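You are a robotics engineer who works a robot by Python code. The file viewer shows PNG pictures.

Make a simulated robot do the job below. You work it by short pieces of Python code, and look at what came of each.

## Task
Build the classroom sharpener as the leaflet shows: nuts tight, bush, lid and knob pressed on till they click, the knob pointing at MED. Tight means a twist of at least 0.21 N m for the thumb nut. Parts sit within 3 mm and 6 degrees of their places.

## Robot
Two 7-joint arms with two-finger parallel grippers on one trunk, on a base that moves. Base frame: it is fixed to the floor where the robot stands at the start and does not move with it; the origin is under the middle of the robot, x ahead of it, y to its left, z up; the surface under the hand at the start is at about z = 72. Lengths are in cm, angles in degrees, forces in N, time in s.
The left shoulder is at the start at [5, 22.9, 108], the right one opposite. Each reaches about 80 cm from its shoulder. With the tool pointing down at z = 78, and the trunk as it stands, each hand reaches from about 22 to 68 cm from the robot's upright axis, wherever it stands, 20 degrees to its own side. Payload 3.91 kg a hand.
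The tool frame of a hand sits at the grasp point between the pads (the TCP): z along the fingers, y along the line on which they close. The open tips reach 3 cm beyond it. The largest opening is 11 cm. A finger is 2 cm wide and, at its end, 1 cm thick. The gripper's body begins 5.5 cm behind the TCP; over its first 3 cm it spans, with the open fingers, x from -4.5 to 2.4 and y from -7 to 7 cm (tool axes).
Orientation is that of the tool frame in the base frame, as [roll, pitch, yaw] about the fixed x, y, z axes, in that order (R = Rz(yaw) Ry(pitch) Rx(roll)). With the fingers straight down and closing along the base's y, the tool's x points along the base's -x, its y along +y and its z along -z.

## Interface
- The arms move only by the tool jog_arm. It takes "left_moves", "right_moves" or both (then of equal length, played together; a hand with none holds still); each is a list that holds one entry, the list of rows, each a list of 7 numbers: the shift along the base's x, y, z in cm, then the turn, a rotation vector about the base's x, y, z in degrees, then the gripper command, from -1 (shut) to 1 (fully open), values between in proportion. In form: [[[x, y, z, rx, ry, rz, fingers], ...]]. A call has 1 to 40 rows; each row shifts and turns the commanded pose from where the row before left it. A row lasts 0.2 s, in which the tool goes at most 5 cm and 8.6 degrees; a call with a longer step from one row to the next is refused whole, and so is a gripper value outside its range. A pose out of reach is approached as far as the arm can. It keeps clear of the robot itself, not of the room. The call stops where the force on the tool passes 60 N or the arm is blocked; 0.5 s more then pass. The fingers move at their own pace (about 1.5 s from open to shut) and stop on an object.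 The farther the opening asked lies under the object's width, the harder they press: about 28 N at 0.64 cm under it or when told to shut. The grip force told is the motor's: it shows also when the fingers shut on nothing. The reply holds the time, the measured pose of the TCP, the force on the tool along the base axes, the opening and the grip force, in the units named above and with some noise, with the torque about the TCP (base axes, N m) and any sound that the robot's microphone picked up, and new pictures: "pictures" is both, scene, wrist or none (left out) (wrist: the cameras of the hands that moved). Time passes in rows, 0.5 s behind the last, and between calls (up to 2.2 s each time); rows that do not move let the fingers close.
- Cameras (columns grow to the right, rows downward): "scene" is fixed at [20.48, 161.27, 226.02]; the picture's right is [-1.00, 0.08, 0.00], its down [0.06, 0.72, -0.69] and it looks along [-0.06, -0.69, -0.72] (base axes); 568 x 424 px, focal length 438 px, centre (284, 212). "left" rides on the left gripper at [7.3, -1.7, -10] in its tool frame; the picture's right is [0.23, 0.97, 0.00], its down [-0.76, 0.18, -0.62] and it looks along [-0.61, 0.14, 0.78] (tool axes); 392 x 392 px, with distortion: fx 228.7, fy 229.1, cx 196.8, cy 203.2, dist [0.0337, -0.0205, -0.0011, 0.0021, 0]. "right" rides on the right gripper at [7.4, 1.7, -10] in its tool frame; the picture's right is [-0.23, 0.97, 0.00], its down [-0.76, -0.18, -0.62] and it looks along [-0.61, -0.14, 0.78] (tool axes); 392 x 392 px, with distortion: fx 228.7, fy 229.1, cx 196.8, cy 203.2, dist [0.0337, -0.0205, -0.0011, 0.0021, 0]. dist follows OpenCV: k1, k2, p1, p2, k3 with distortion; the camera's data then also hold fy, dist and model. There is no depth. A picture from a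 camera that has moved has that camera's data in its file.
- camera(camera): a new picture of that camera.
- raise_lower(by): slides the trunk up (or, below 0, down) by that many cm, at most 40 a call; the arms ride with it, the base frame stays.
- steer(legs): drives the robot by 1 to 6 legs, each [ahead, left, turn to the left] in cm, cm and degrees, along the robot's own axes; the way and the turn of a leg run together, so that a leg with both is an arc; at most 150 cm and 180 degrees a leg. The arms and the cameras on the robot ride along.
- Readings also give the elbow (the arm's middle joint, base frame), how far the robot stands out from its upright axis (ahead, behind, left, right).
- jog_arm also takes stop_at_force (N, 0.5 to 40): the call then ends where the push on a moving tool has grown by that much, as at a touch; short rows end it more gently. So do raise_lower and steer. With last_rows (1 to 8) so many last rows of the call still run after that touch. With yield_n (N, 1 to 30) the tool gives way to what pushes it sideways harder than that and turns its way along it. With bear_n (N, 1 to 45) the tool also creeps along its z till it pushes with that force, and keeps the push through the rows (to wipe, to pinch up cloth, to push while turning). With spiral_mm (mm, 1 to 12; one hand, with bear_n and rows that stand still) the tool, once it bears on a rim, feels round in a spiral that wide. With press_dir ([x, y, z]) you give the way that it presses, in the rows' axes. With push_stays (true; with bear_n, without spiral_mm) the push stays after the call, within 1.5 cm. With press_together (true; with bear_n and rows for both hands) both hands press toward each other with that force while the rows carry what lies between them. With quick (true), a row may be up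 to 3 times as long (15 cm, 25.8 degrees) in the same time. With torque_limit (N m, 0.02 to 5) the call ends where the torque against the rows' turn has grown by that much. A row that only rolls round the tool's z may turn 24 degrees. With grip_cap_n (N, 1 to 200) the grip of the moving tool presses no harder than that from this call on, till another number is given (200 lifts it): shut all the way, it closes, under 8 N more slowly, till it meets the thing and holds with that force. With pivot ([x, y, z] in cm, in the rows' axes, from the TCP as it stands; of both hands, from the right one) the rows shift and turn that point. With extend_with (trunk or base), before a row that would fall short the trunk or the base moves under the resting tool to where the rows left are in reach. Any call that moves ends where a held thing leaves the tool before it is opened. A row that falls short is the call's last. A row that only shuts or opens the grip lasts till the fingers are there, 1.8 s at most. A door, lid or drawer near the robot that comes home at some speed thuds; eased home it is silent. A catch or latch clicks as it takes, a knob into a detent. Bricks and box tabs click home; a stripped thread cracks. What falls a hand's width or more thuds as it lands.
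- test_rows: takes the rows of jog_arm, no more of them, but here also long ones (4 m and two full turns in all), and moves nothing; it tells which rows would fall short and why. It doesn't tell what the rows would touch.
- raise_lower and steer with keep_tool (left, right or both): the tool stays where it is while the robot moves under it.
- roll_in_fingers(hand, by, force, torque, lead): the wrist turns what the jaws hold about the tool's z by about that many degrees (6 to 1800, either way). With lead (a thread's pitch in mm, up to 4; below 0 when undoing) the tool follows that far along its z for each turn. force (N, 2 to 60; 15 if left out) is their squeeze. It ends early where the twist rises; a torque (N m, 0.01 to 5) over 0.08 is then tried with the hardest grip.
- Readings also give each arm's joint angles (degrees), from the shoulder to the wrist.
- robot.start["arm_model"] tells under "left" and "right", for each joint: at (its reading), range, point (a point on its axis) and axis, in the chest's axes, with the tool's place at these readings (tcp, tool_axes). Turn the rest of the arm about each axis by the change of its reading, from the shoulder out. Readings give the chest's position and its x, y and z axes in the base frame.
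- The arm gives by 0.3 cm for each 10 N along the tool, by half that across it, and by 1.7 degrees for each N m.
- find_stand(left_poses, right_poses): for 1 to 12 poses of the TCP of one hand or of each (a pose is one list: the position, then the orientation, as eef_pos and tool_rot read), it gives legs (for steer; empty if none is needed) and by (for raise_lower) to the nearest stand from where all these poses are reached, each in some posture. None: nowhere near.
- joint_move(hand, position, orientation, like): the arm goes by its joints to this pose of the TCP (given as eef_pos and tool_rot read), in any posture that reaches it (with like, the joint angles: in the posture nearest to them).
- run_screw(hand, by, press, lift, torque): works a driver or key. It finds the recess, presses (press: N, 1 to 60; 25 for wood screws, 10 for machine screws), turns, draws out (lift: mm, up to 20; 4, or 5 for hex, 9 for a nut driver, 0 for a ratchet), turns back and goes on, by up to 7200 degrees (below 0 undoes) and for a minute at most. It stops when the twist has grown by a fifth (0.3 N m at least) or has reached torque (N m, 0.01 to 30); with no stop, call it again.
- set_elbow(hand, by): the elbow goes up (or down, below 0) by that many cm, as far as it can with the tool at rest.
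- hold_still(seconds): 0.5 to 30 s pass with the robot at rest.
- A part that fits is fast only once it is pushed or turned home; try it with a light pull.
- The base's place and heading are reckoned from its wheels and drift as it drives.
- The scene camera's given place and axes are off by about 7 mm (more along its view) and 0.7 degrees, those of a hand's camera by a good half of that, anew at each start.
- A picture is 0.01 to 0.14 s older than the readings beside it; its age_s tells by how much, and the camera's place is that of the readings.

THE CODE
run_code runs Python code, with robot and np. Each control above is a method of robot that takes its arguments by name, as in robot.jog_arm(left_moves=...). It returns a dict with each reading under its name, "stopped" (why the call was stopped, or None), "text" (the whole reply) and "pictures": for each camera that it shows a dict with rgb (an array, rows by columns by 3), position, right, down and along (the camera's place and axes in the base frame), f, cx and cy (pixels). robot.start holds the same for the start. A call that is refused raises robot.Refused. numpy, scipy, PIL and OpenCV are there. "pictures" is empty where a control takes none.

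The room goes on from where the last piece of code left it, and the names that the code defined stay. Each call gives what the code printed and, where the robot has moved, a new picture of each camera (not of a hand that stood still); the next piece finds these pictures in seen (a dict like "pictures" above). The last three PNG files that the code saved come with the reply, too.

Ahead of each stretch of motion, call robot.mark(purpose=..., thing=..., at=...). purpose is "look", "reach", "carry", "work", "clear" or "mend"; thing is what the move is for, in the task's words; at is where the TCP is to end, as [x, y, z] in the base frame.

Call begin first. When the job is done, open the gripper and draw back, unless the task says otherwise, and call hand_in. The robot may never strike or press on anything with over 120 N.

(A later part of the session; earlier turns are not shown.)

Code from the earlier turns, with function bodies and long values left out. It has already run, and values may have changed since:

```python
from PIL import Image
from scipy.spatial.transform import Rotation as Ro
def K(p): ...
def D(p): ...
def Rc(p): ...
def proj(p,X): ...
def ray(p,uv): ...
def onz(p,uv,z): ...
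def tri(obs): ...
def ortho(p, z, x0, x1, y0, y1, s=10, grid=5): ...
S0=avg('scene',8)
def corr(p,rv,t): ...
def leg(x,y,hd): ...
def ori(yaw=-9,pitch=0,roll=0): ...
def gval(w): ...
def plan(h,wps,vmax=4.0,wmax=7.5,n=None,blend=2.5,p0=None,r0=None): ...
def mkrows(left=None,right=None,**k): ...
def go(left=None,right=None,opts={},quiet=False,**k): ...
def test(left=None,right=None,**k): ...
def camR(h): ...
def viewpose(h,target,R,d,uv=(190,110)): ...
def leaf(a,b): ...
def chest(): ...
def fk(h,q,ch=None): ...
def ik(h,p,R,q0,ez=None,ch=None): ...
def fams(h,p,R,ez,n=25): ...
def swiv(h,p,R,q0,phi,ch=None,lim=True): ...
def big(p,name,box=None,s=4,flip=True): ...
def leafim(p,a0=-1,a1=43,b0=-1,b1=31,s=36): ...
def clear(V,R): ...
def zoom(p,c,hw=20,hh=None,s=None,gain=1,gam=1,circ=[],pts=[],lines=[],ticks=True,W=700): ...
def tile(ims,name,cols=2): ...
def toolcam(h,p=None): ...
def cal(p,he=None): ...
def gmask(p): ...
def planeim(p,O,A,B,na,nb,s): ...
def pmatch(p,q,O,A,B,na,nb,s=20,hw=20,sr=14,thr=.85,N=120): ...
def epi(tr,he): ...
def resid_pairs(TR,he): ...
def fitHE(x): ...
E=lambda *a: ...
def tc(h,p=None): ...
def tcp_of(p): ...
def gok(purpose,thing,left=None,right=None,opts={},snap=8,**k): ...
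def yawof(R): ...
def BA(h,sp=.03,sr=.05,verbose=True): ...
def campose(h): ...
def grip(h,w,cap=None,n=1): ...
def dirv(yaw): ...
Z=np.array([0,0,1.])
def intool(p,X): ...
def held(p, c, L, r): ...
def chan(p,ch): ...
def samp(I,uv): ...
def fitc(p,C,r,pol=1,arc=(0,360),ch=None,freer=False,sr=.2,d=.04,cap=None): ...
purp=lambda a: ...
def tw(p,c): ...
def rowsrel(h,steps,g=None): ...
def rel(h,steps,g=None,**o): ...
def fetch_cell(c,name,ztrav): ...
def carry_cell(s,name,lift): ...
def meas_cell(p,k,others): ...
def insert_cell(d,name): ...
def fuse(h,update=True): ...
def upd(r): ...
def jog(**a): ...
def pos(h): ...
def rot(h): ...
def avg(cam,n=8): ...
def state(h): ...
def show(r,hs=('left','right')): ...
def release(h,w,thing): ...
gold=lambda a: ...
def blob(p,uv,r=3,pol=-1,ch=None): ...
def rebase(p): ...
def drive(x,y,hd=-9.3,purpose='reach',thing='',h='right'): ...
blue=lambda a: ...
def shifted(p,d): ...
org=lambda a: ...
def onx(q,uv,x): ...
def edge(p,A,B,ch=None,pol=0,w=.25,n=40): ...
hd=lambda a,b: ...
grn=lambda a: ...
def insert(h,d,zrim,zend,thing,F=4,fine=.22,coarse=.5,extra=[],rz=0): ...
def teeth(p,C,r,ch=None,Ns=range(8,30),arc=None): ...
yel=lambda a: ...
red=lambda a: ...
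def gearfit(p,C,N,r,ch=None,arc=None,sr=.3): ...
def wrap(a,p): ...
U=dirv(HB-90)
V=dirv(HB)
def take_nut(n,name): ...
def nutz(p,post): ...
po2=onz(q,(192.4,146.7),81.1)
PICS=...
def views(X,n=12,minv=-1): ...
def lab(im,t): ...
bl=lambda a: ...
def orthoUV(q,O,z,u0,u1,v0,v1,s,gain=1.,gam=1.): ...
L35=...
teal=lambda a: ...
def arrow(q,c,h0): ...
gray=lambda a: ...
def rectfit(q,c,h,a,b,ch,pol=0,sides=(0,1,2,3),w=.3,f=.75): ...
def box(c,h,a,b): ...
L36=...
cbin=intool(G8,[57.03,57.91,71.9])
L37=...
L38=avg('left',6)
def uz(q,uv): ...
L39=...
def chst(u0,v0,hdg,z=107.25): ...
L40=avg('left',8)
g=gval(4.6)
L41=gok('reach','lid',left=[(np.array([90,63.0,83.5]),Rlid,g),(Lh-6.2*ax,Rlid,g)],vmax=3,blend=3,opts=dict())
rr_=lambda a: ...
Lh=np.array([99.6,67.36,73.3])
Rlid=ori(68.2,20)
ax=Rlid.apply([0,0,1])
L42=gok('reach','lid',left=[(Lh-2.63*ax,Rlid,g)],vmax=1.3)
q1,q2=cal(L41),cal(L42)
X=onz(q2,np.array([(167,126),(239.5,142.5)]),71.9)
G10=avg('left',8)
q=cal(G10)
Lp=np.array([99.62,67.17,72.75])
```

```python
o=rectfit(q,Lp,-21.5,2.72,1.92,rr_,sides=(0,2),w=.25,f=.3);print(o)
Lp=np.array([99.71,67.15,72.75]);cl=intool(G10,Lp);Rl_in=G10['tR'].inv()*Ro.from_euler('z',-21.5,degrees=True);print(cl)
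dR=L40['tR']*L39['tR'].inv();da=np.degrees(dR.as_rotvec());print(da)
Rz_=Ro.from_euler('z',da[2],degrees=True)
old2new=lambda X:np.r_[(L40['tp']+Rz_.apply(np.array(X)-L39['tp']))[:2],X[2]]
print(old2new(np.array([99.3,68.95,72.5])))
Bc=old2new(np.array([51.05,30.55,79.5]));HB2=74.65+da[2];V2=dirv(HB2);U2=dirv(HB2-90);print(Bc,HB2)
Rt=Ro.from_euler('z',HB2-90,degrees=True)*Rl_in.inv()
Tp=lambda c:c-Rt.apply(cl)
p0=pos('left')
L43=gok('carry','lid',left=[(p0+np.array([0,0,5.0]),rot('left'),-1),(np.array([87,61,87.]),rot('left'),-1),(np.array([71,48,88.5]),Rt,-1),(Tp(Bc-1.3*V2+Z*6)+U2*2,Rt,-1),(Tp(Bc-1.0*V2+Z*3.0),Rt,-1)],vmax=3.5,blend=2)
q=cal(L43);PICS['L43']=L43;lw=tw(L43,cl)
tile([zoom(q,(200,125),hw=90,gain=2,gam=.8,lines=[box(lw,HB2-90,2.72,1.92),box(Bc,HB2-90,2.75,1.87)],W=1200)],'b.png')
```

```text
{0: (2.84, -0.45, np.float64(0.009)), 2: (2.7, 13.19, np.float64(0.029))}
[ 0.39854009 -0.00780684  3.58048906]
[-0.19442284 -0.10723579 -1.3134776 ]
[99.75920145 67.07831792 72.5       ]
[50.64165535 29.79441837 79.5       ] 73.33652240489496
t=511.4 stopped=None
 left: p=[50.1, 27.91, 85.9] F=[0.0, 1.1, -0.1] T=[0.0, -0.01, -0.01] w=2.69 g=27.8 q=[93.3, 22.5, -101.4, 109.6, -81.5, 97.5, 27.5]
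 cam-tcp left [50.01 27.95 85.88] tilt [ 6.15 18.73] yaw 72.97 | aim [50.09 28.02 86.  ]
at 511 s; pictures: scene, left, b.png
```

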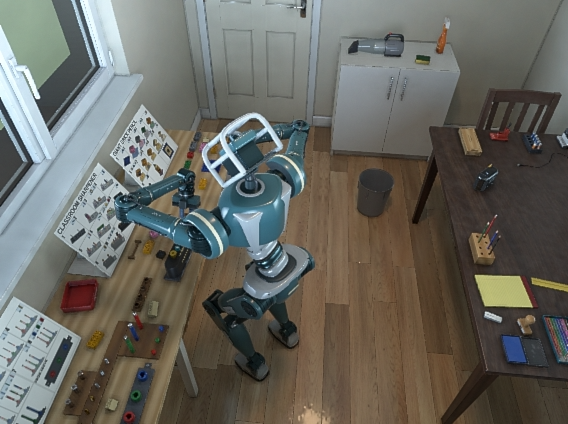

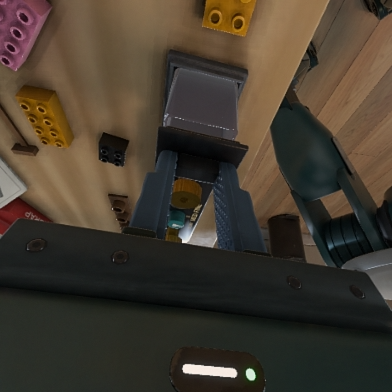

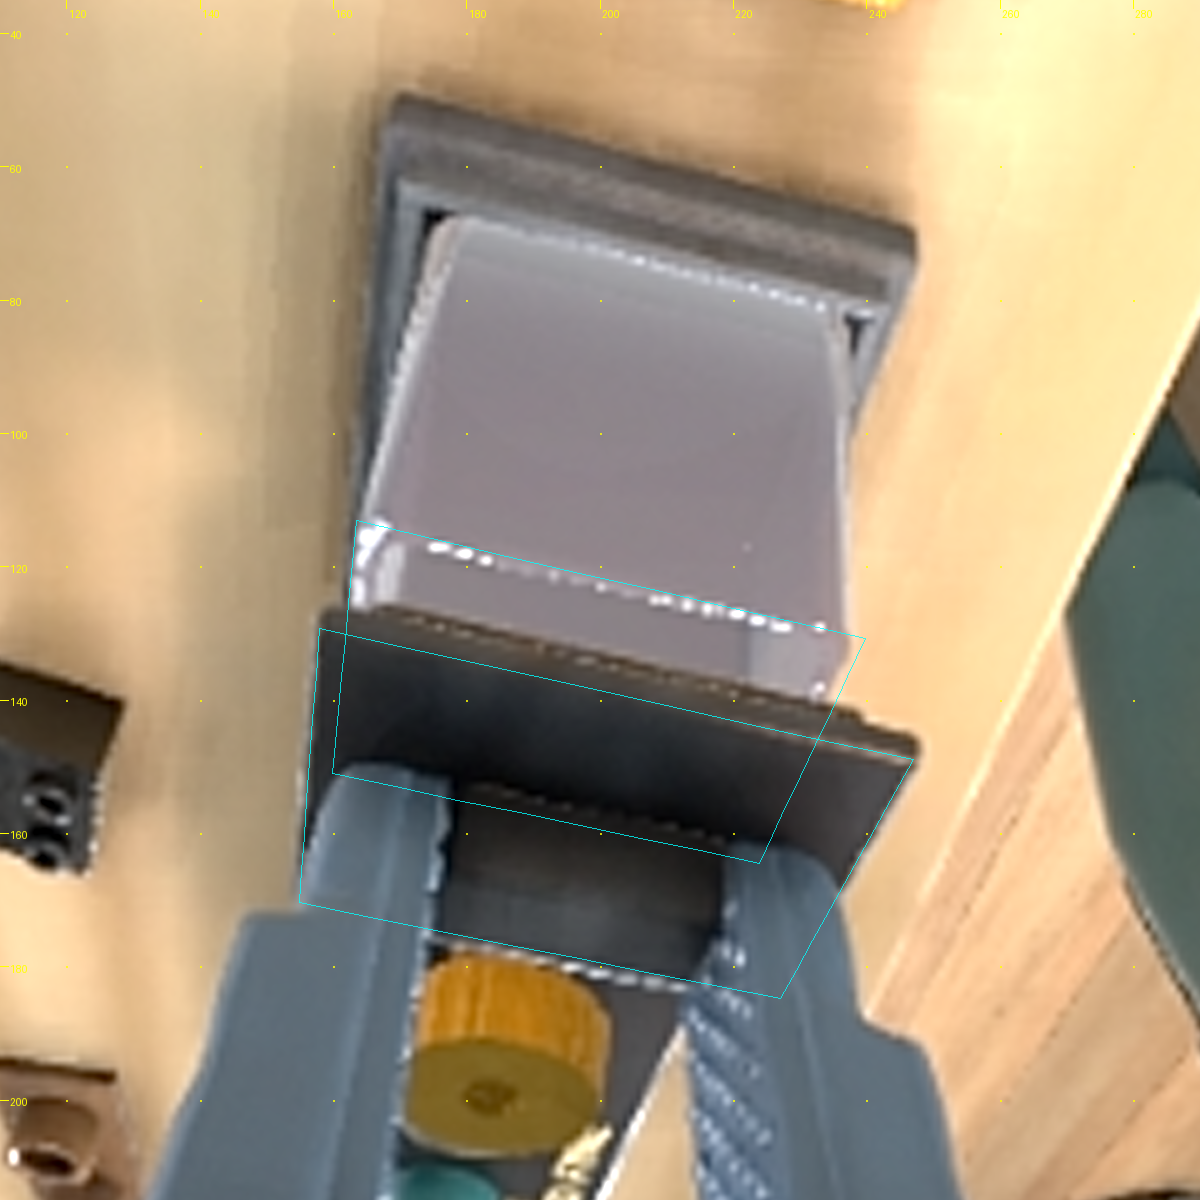

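```python
def rbox(c,h,a,b,r):
    e=dirv(h);n=dirv(h+90);c=np.array(c,float);o=[]
    for sx,sy,t0 in((1,1,0),(-1,1,90),(-1,-1,180),(1,-1,270)):
        for t in np.radians(np.linspace(t0,t0+90,4)): o.append(c+e*(sx*(a-r)+r*np.cos(t))+n*(sy*(b-r)+r*np.sin(t)))
    return o+o[:1]
Uo,Vo=U,V
b38=tw(L38,cbin)+Z*6.4;print(b38)
i1=lab(orthoUV(cal(L38),b38,79.5,-3.5,3.5,-2.5,2.5,100,2.2,.8),'held')
U,V=U2,V2
i2=lab(orthoUV(q,Bc,79.5,-3.5,3.5,-2.5,2.5,100,2.2,.8),'now')
i3=lab(orthoUV(q,lw,lw[2],-3.5,3.5,-2.5,2.5,100,3,.8),'lid')
U,V=Uo,Vo
tile([i1,i2,i3],'b.png',cols=3)
print(lw,(lw-Bc)@U2,(lw-Bc)@V2,np.degrees((L43['tR']*Rl_in).as_rotvec()))
nt=fitc(q,np.r_[old2new(np.r_[po2[:2],82.6])],1.4,-1,ch=gold,arc=(20,160),sr=.4);print(nt,(nt-Bc)@U2,(nt-Bc)@V2)
```

```text
[51.04265847 30.54109682 79.49472746]
[50.29684305 28.75657704 82.37987321] -0.03273116358760274 -1.0931325808296928 [ -0.04217842  -0.18378862 -16.80427268]
[51.5400676  33.43009847 82.6       ] -0.1818470933723314 3.7406210682028878
at 511 s; pictures: b.png
```

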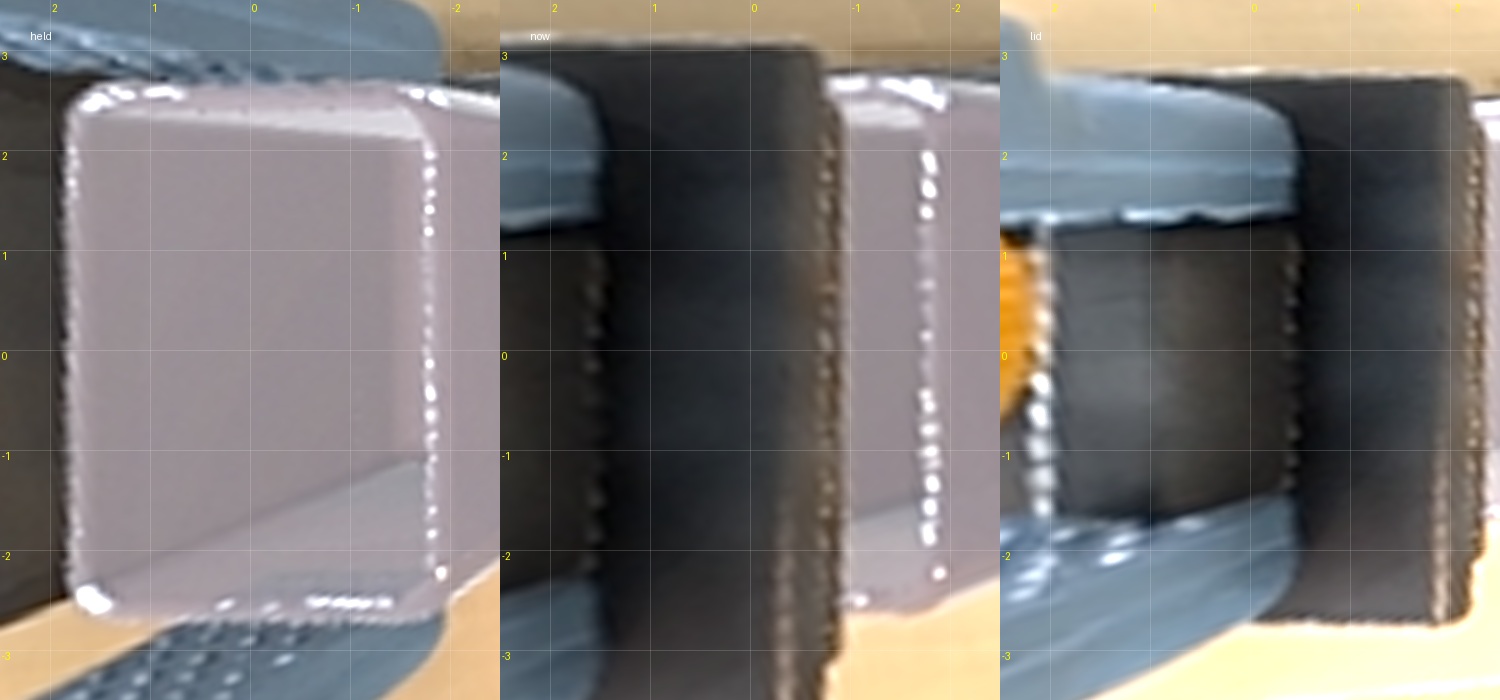

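```python
q0=cal(L40)
for a,b in [((73.8,143.3),(240.8,129.3)),((78.7,161.2),(223.3,163.3)),((62,154.2),(216.3,150.8)),((41,150.5),(179.2,142.5))]:
    print(tri([(q0,np.array(a)),(q1,np.array(b))]))
qt=cal(tc('left',L42))
def ony(qt,uv,y):
    d=ray(qt,np.array(uv,float));return (qt['position']+d*(y-qt['position'][1])/d[1]).round(2)
print(ony(qt,(235.5,165.3),2.34),ony(qt,(161,149.5),-2.34),ony(qt,(226.5,188),2.34))
print('nut hole',(onz(q,np.array([183.5,199.5]),82.6)-Bc)@np.c_[U2,V2])
for z in (79.0,79.2,79.4):
  for k,p,O,u_,v_ in (('L35',L35,np.array([57.03,57.91,0]),dirv(-26.5),dirv(63.5)),('L36',L36,np.array([57.03,57.91,0]),dirv(-26.5),dirv(63.5)),('L38',L38,b38,U,V)):
    zz=z-(1.19 if k!='L38' else 0);c=np.r_[O[:2],zz]
    print(z,k,rectfit(cal(p),c,hd(0*u_,u_),2.75,1.95,gray if k!='L38' else None,sides=(0,1,2) if k=='L35' else (0,1),w=.2,f=.6))
U,V=U2,V2
i2=lab(orthoUV(q,Bc,73.5,-3.7,3.7,-3.5,1.5,100,2.2,.8),'tray now')
U,V=Uo,Vo
i1=lab(orthoUV(cal(L38),b38,73.5,-3.7,3.7,-3.5,1.5,100,2.2,.8),'tray held')
i0=lab(orthoUV(cal(L37),b38,73.5,-3.7,3.7,-3.5,1.5,100,2.2,.8),'tray hover')
tile([i0,i1,i2],'b.png',cols=3)
```

```text
(array([96.28052825, 66.48288145, 72.62061838]), [array([-0. , -0.1]), array([0. , 0.2])])
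(array([97.72570334, 69.87184503, 72.71251101]), [array([-0. , -0.1]), array([-0. ,  0.1])])
(array([98.05121098, 67.16130917, 73.89843851]), [array([-0. , -0.1]), array([-0. ,  0.1])])
(array([100.61617395,  66.20472026,  73.90009595]), [array([-0.1, -0.4]), array([0.1, 0.9])])
[1.07 2.34 2.74] [ 1.58 -2.34  1.75] [-0.76  2.34  2.8 ]
nut hole [0.11865457 3.64329179]
79.0 L35 {0: (2.743, 0.04, np.float64(0.004)), 1: (2.145, -0.0, np.float64(0.0)), 2: (2.884, -0.02, np.float64(0.004))}
79.0 L36 {0: (2.673, -0.08, np.float64(0.003)), 1: (2.145, -0.0, np.float64(0.0))}
79.0 L38 {0: (2.727, 1.79, np.float64(0.01)), 1: (2.114, 0.74, np.float64(0.009))}
79.2 L35 {0: (2.735, 0.04, np.float64(0.005)), 1: (2.038, -0.33, np.float64(0.005)), 2: (2.819, 0.05, np.float64(0.005))}
79.2 L36 {0: (2.655, 0.01, np.float64(0.005)), 1: (2.048, -0.36, np.float64(0.012))}
79.2 L38 {0: (2.706, 1.68, np.float64(0.011)), 1: (2.094, 0.61, np.float64(0.007))}
79.4 L35 {0: (2.725, 0.01, np.float64(0.005)), 1: (1.913, -0.31, np.float64(0.005)), 2: (2.755, 0.14, np.float64(0.006))}
79.4 L36 {0: (2.637, 0.06, np.float64(0.004)), 1: (1.879, -0.32, np.float64(0.01))}
79.4 L38 {0: (2.681, 1.5, np.float64(0.012)), 1: (1.926, 0.52, np.float64(0.007))}
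at 511 s; pictures: b.png
```

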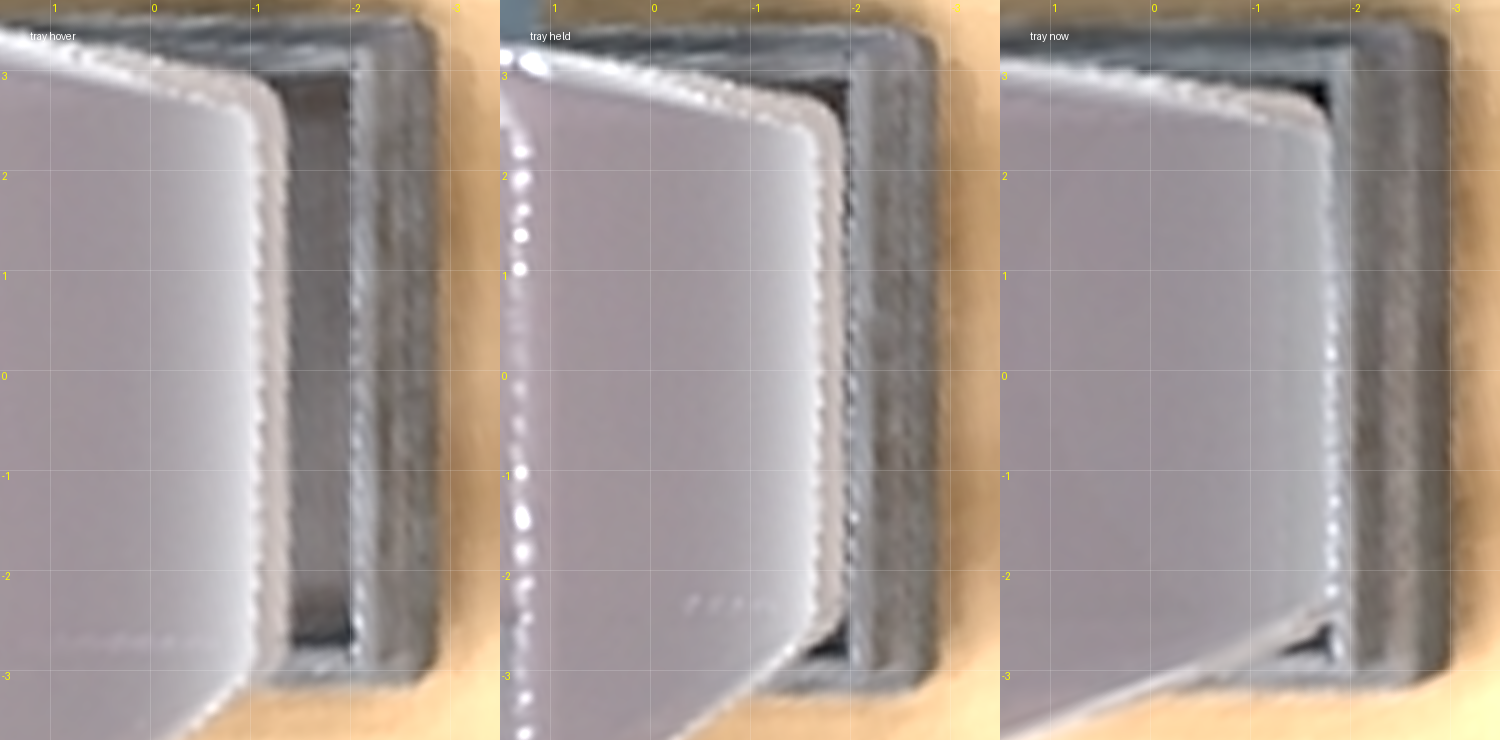

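```python
p0=pos('left');d=1.2*V2+.03*U2
robot.mark(purpose='carry',thing='lid',at=(p0+d-Z*2.9).tolist())
r=rel('left',[d*.3-Z*.7,d*.45-Z*.55,d*.25-Z*.35,-Z*.25,-Z*.2,-Z*.18,-Z*.18,-Z*.17,-Z*.17,-Z*.17,-Z*.17,-Z*.17],stop_at_force=5)
L44=avg('left',8);q=cal(L44);lw=tw(L44,cl);print(lw,(lw-Bc)@U2,(lw-Bc)@V2)
tile([zoom(q,(200,135),hw=75,gain=2,gam=.8,lines=[box(lw,HB2-90,2.72,1.92)],W=1100)],'b.png')
```

```text
t=514.5 stopped=stopped in row 12 (left hand): the force on the tool changed by as much as was asked; the commanded pose now lies on the row's line, as far along as the tool got
 left: p=[50.56, 29.26, 83.12] F=[0.5, 0.2, 1.1] T=[0.04, -0.01, 0.0] w=2.69 g=27.7 q=[90.6, 24.1, -103.9, 111.2, -85.3, 95.1, 27.8]
 tcp left [50.47 29.2  83.15] tilt [ 6.2  18.79] yaw 72.96
[50.75550601 30.01379998 79.65445567] 0.046161901189477376 0.24281544817474077
at 515 s; pictures: scene, left, b.png
```

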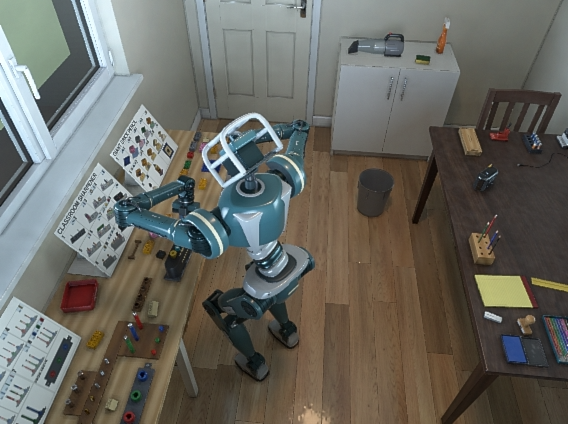

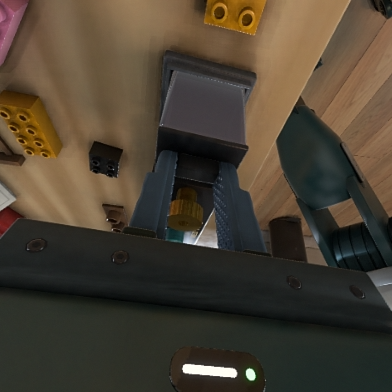

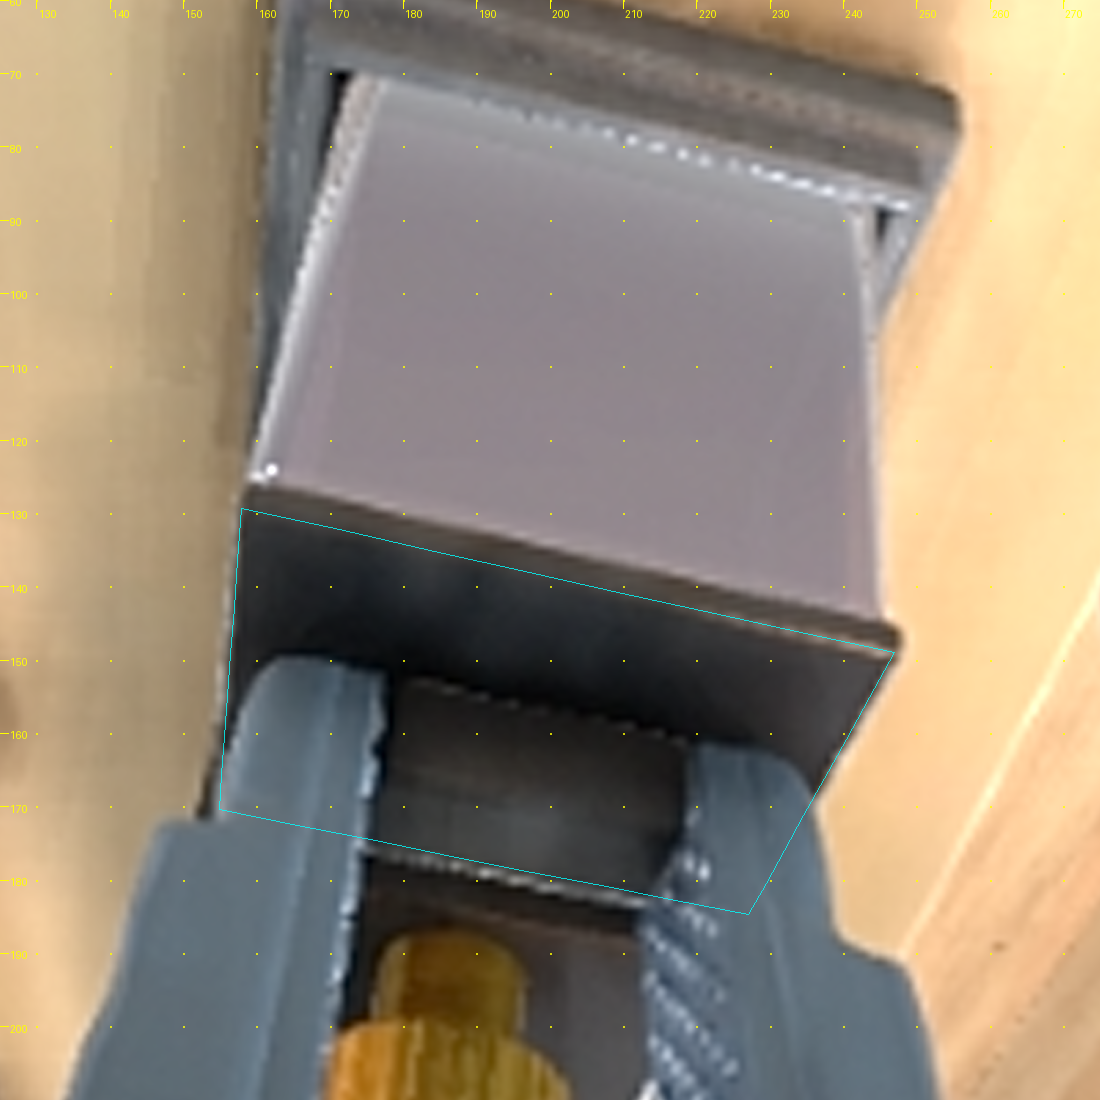

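```python
robot.mark(purpose='work',thing='lid',at=(pos('left')-Z*.15).tolist())
r=rel('left',[-Z*.15]*5+[Z*0]*2,stop_at_force=16)
L45=avg('left',8);q=cal(L45);lw=tw(L45,cl);print(lw,(lw-Bc)@U2,(lw-Bc)@V2)
tile([zoom(q,(200,135),hw=75,gain=2,gam=.8,lines=[box(lw,HB2-90,2.72,1.92)],W=1100)],'b.png')
```

```text
t=516.1 stopped=None
 left: p=[50.41, 29.11, 82.95] F=[1.3, 3.2, 16.3] T=[0.19, 0.04, 0.04] w=2.69 g=27.5 q=[90.3, 24.0, -104.0, 110.7, -85.3, 95.2, 27.6] meanF=[1.27, 2.79, 16.18]
 heard: snap
 tcp left [50.42 29.15 83.  ] tilt [ 6.18 19.03] yaw 73.0
[50.70207172 29.98013303 79.50510304] 0.004625552517027096 0.19524004100595466
at 516 s; pictures: scene, b.png
```

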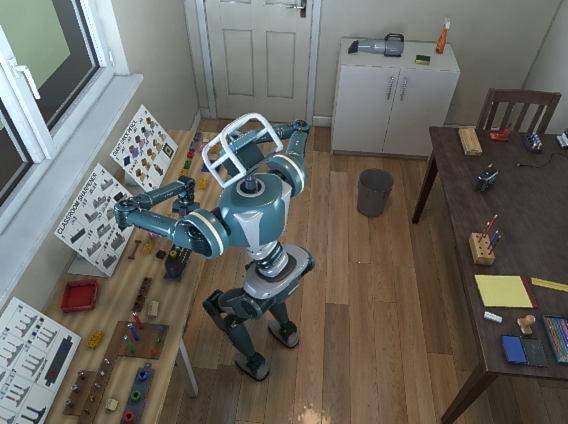

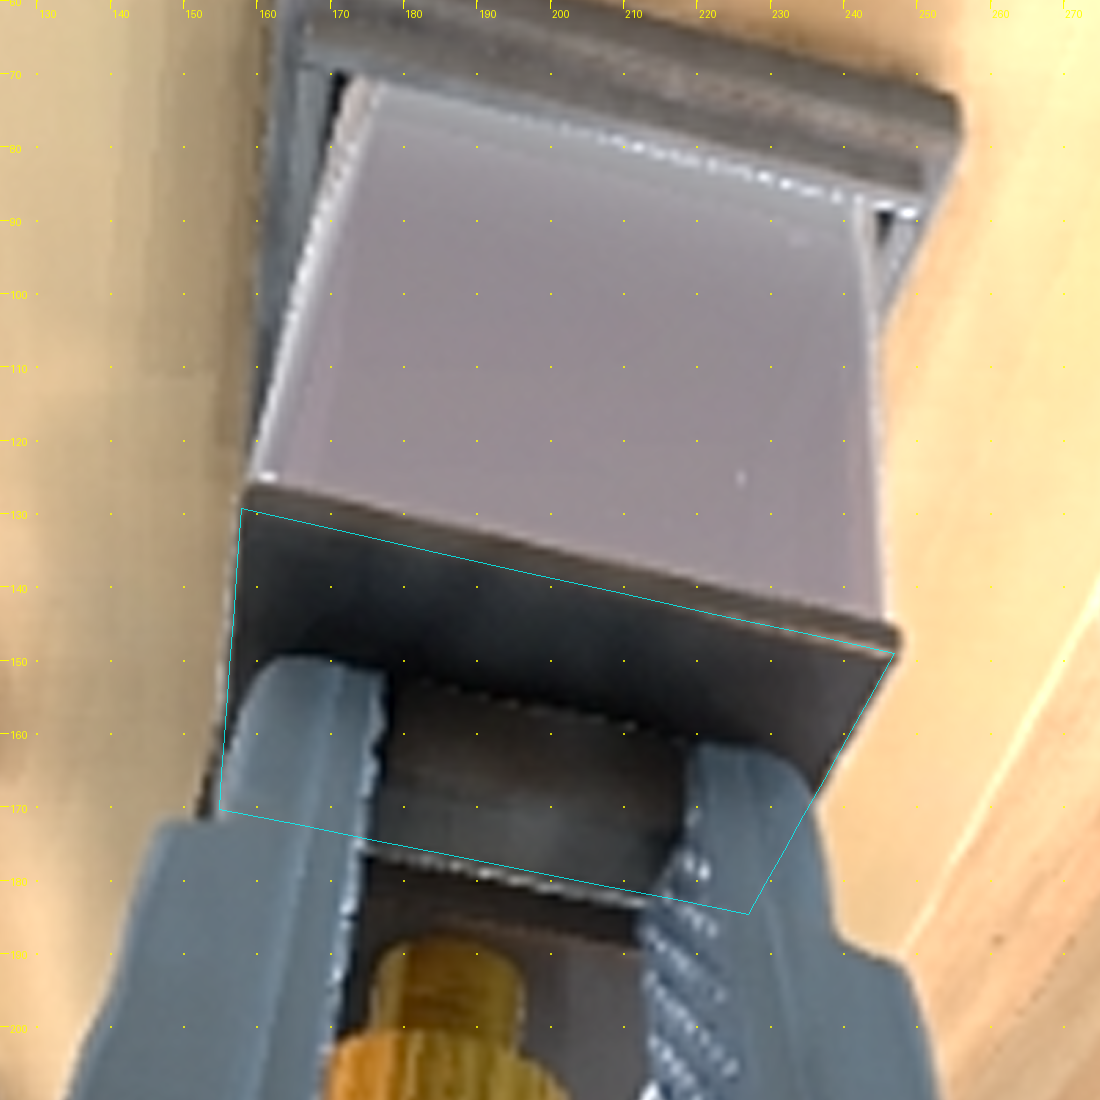

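```python
robot.mark(purpose='clear',thing='lid',at=(pos('left')+Z*.1).tolist())
r=rel('left',[Z*.3,Z*.2])
release('left',4.8,'lid');L46=avg('left',8)
p0=pos('left');R0_=rot('left')
L47=gok('clear','lid',left=[(p0+Z*5-V2*1.2,R0_,gval(4.8)),(np.array([50.0,31.0,100.]),ori(73,8),1)],vmax=4,blend=2)
big(L47,'l.png',(90,20,310,240),5.5)
tile([zoom(cal(L46),(200,135),hw=80,gain=2,gam=.8,W=1100)],'b.png')
```

```text
t=516.7 stopped=None
 left: p=[50.42, 29.1, 82.96] F=[0.2, 2.0, 6.2] T=[0.21, 0.03, 0.03] w=2.69 g=28.7 q=[90.4, 24.0, -103.9, 110.8, -85.3, 95.2, 27.7]
 tcp left [50.42 29.12 83.02] tilt [ 6.15 18.98] yaw 73.0
t=519.7 stopped=None
 left: p=[50.22, 30.89, 99.79] F=[0.1, -0.2, -0.2] T=[0.0, -0.01, 0.01] w=11.0 g=0.1 q=[105.6, 34.9, -84.9, 120.9, -68.1, 101.8, 28.9]
 cam-tcp left [50.15 30.99 99.79] tilt [2.2  7.14] yaw 72.86 | aim [ 50.  31. 100.]
at 520 s; pictures: scene, left, l.png, b.png
```

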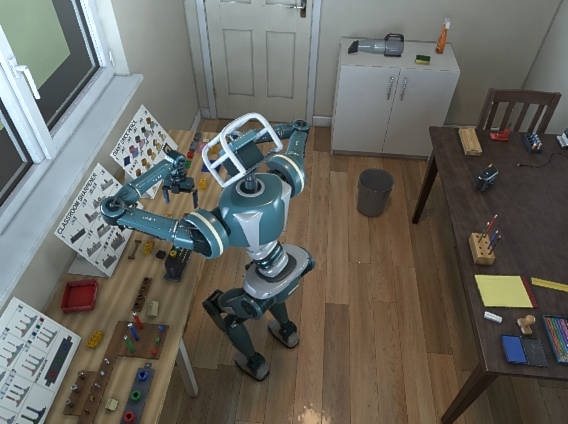

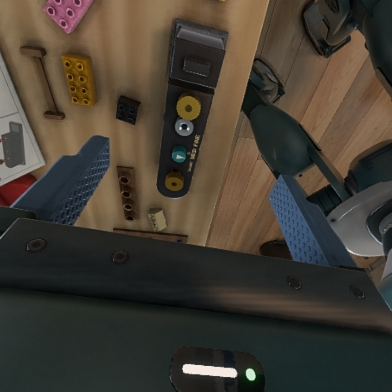

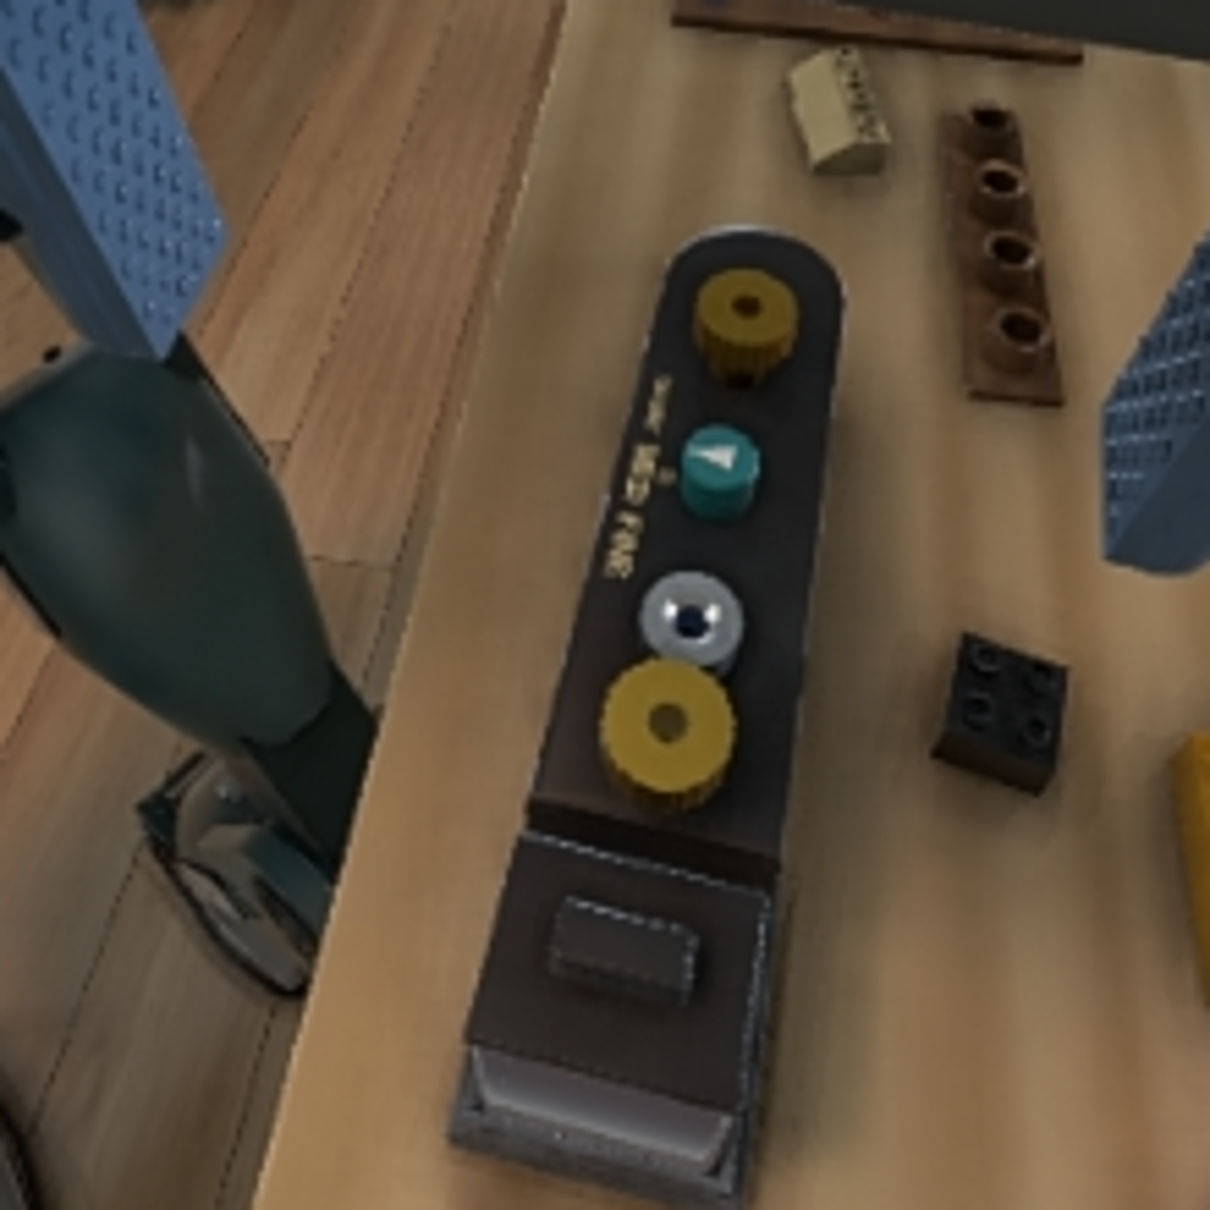

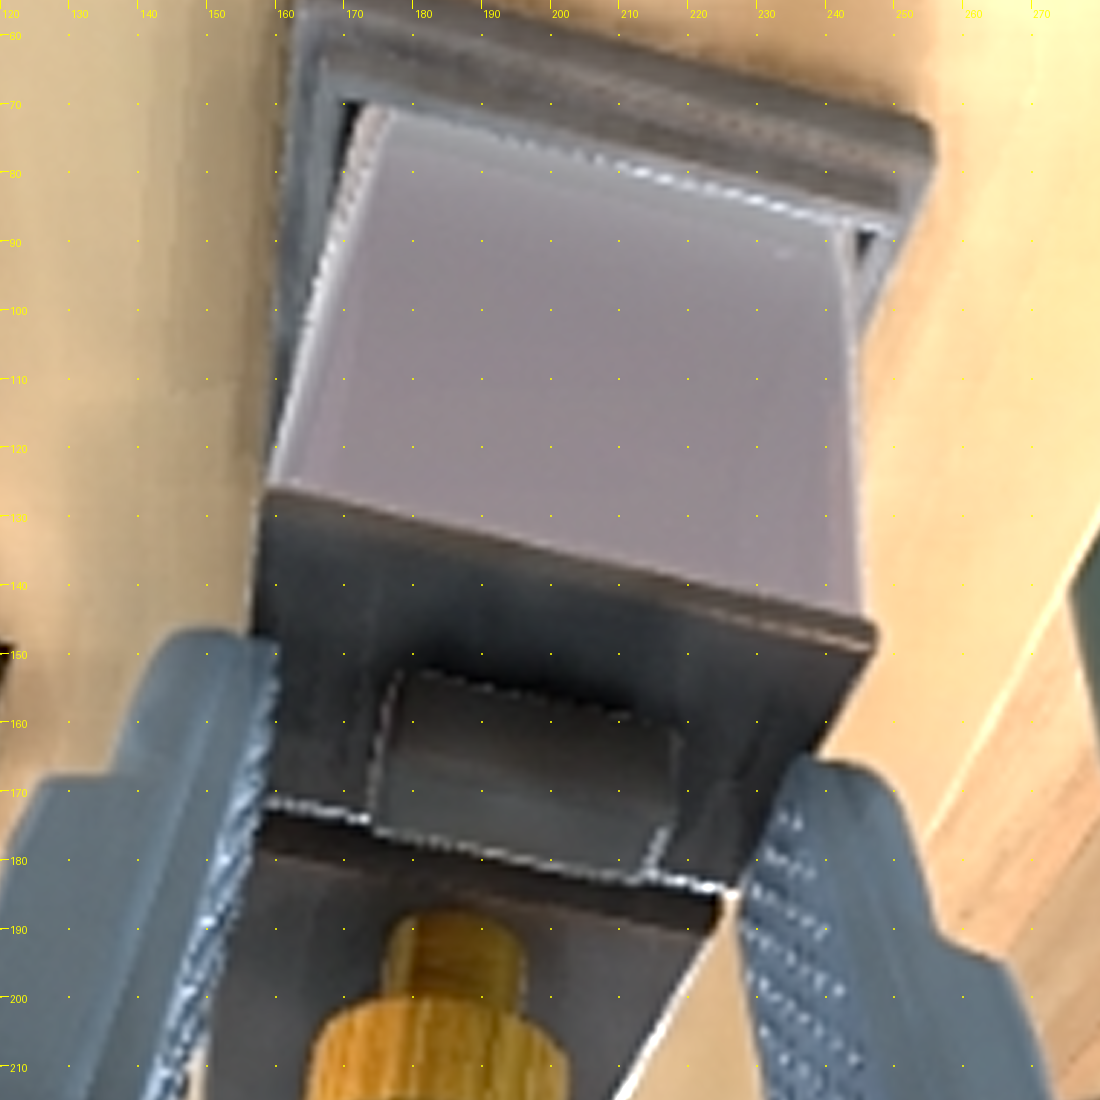

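```python
L48=avg('left',16);q=cal(L48)
O2=old2new(np.r_[po2[:2],82.6])
n2=fitc(q,O2,1.4,-1,ch=gold,arc=(-10,170),sr=.4);n1=fitc(q,O2+11.85*V2,1.4,-1,ch=gold,arc=(-10,170),sr=.4);hb=hd(n2,n1);print(n2,n1,hb)
kc=np.r_[(n2+7.62*dirv(hb))[:2],81.5];ar=arrow(q,kc,hb+90);print('arrow',ar,'off MED by',ar[0][0]-hb-90)
U,V=dirv(hb-90),dirv(hb)
ims=[orthoUV(q,n2,79.5,-4,4,-7,19,52,2,.8),orthoUV(q,n2,81.5,-4,4,-7,19,52,1.6,.9)]
U,V=Uo,Vo
tile(ims,'b.png',cols=1)
S=avg('scene',8)
tile([Image.fromarray(x['rgb']).crop((0,90,250,424)).resize((750,1002),Image.BICUBIC) for x in (S0,S)],'s.png')
```

```text
[51.84136491 33.40010134 82.6       ] [55.19682354 44.76612191 82.6       ] 73.55242881001303
arrow (array([ 1.64509e+02,  4.70000e-02, -2.90000e-02,  9.08000e-01,
        3.61000e-01,  8.70000e-02]), np.float64(7.0)) off MED by 0.9565711899869598
at 520 s; pictures: b.png, s.png
```

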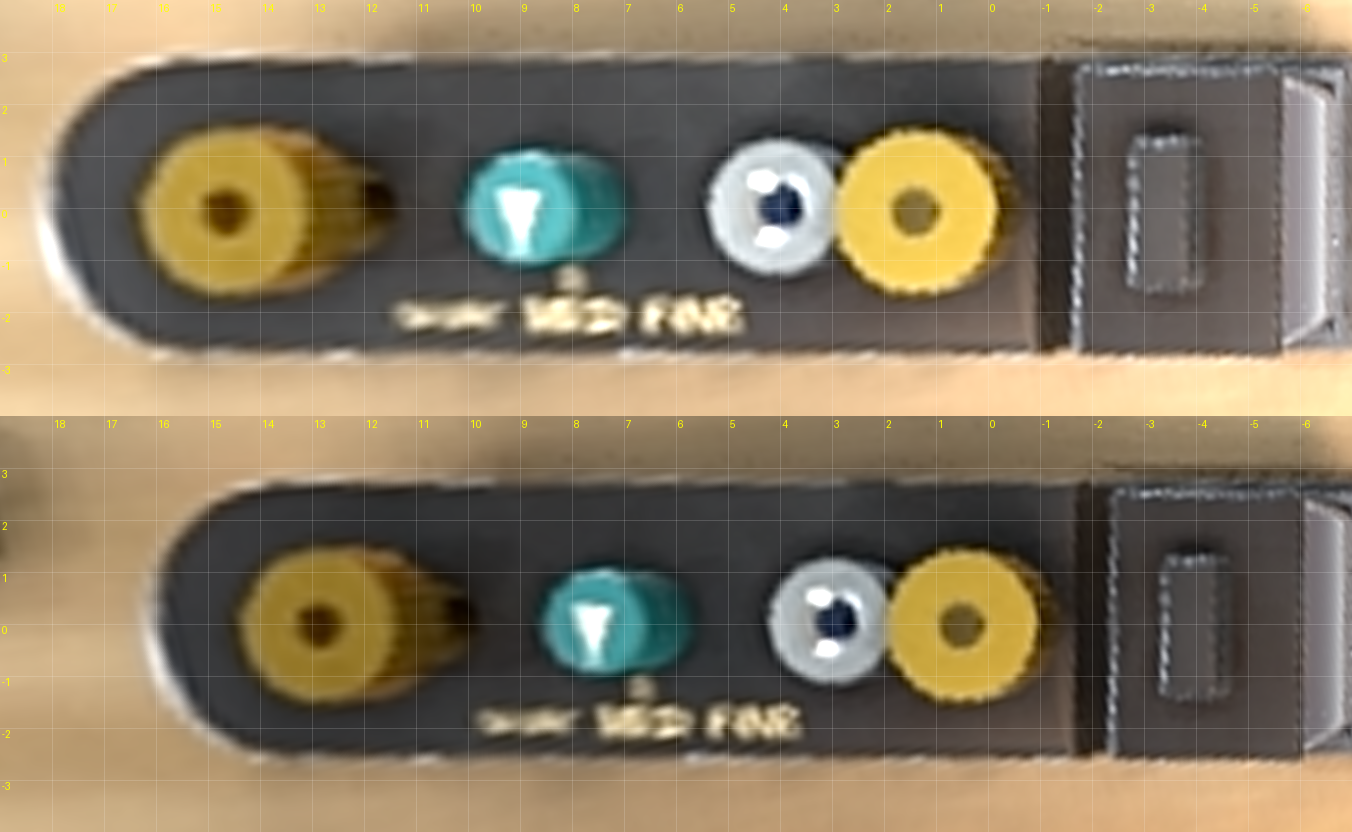

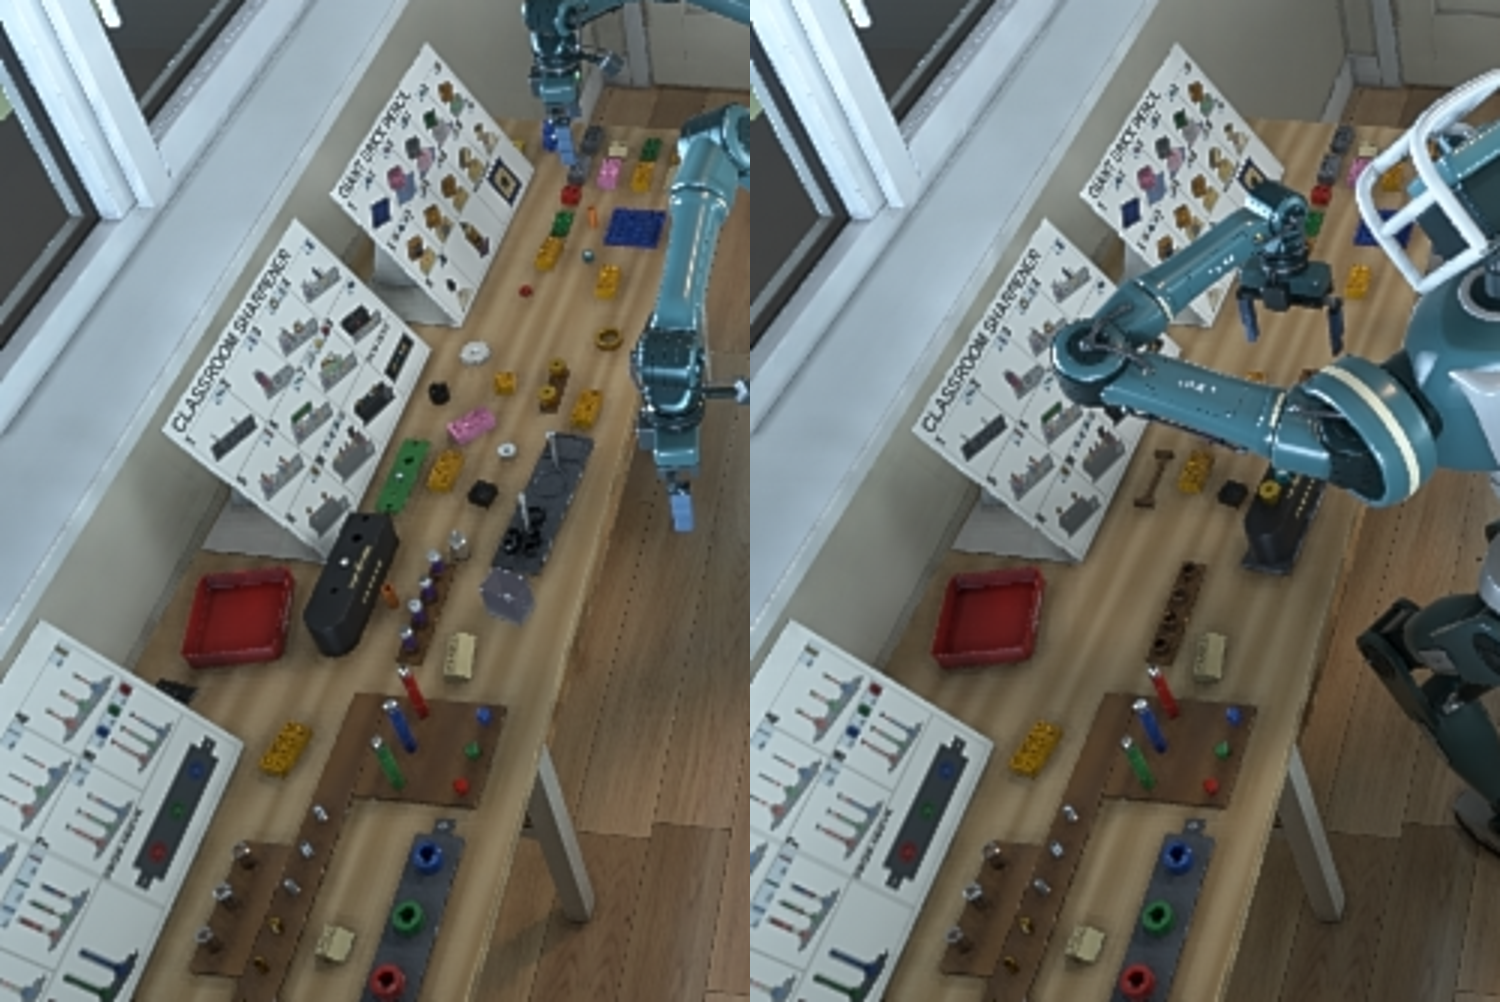

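Request:
hand_in()

```text
Handed in.
```

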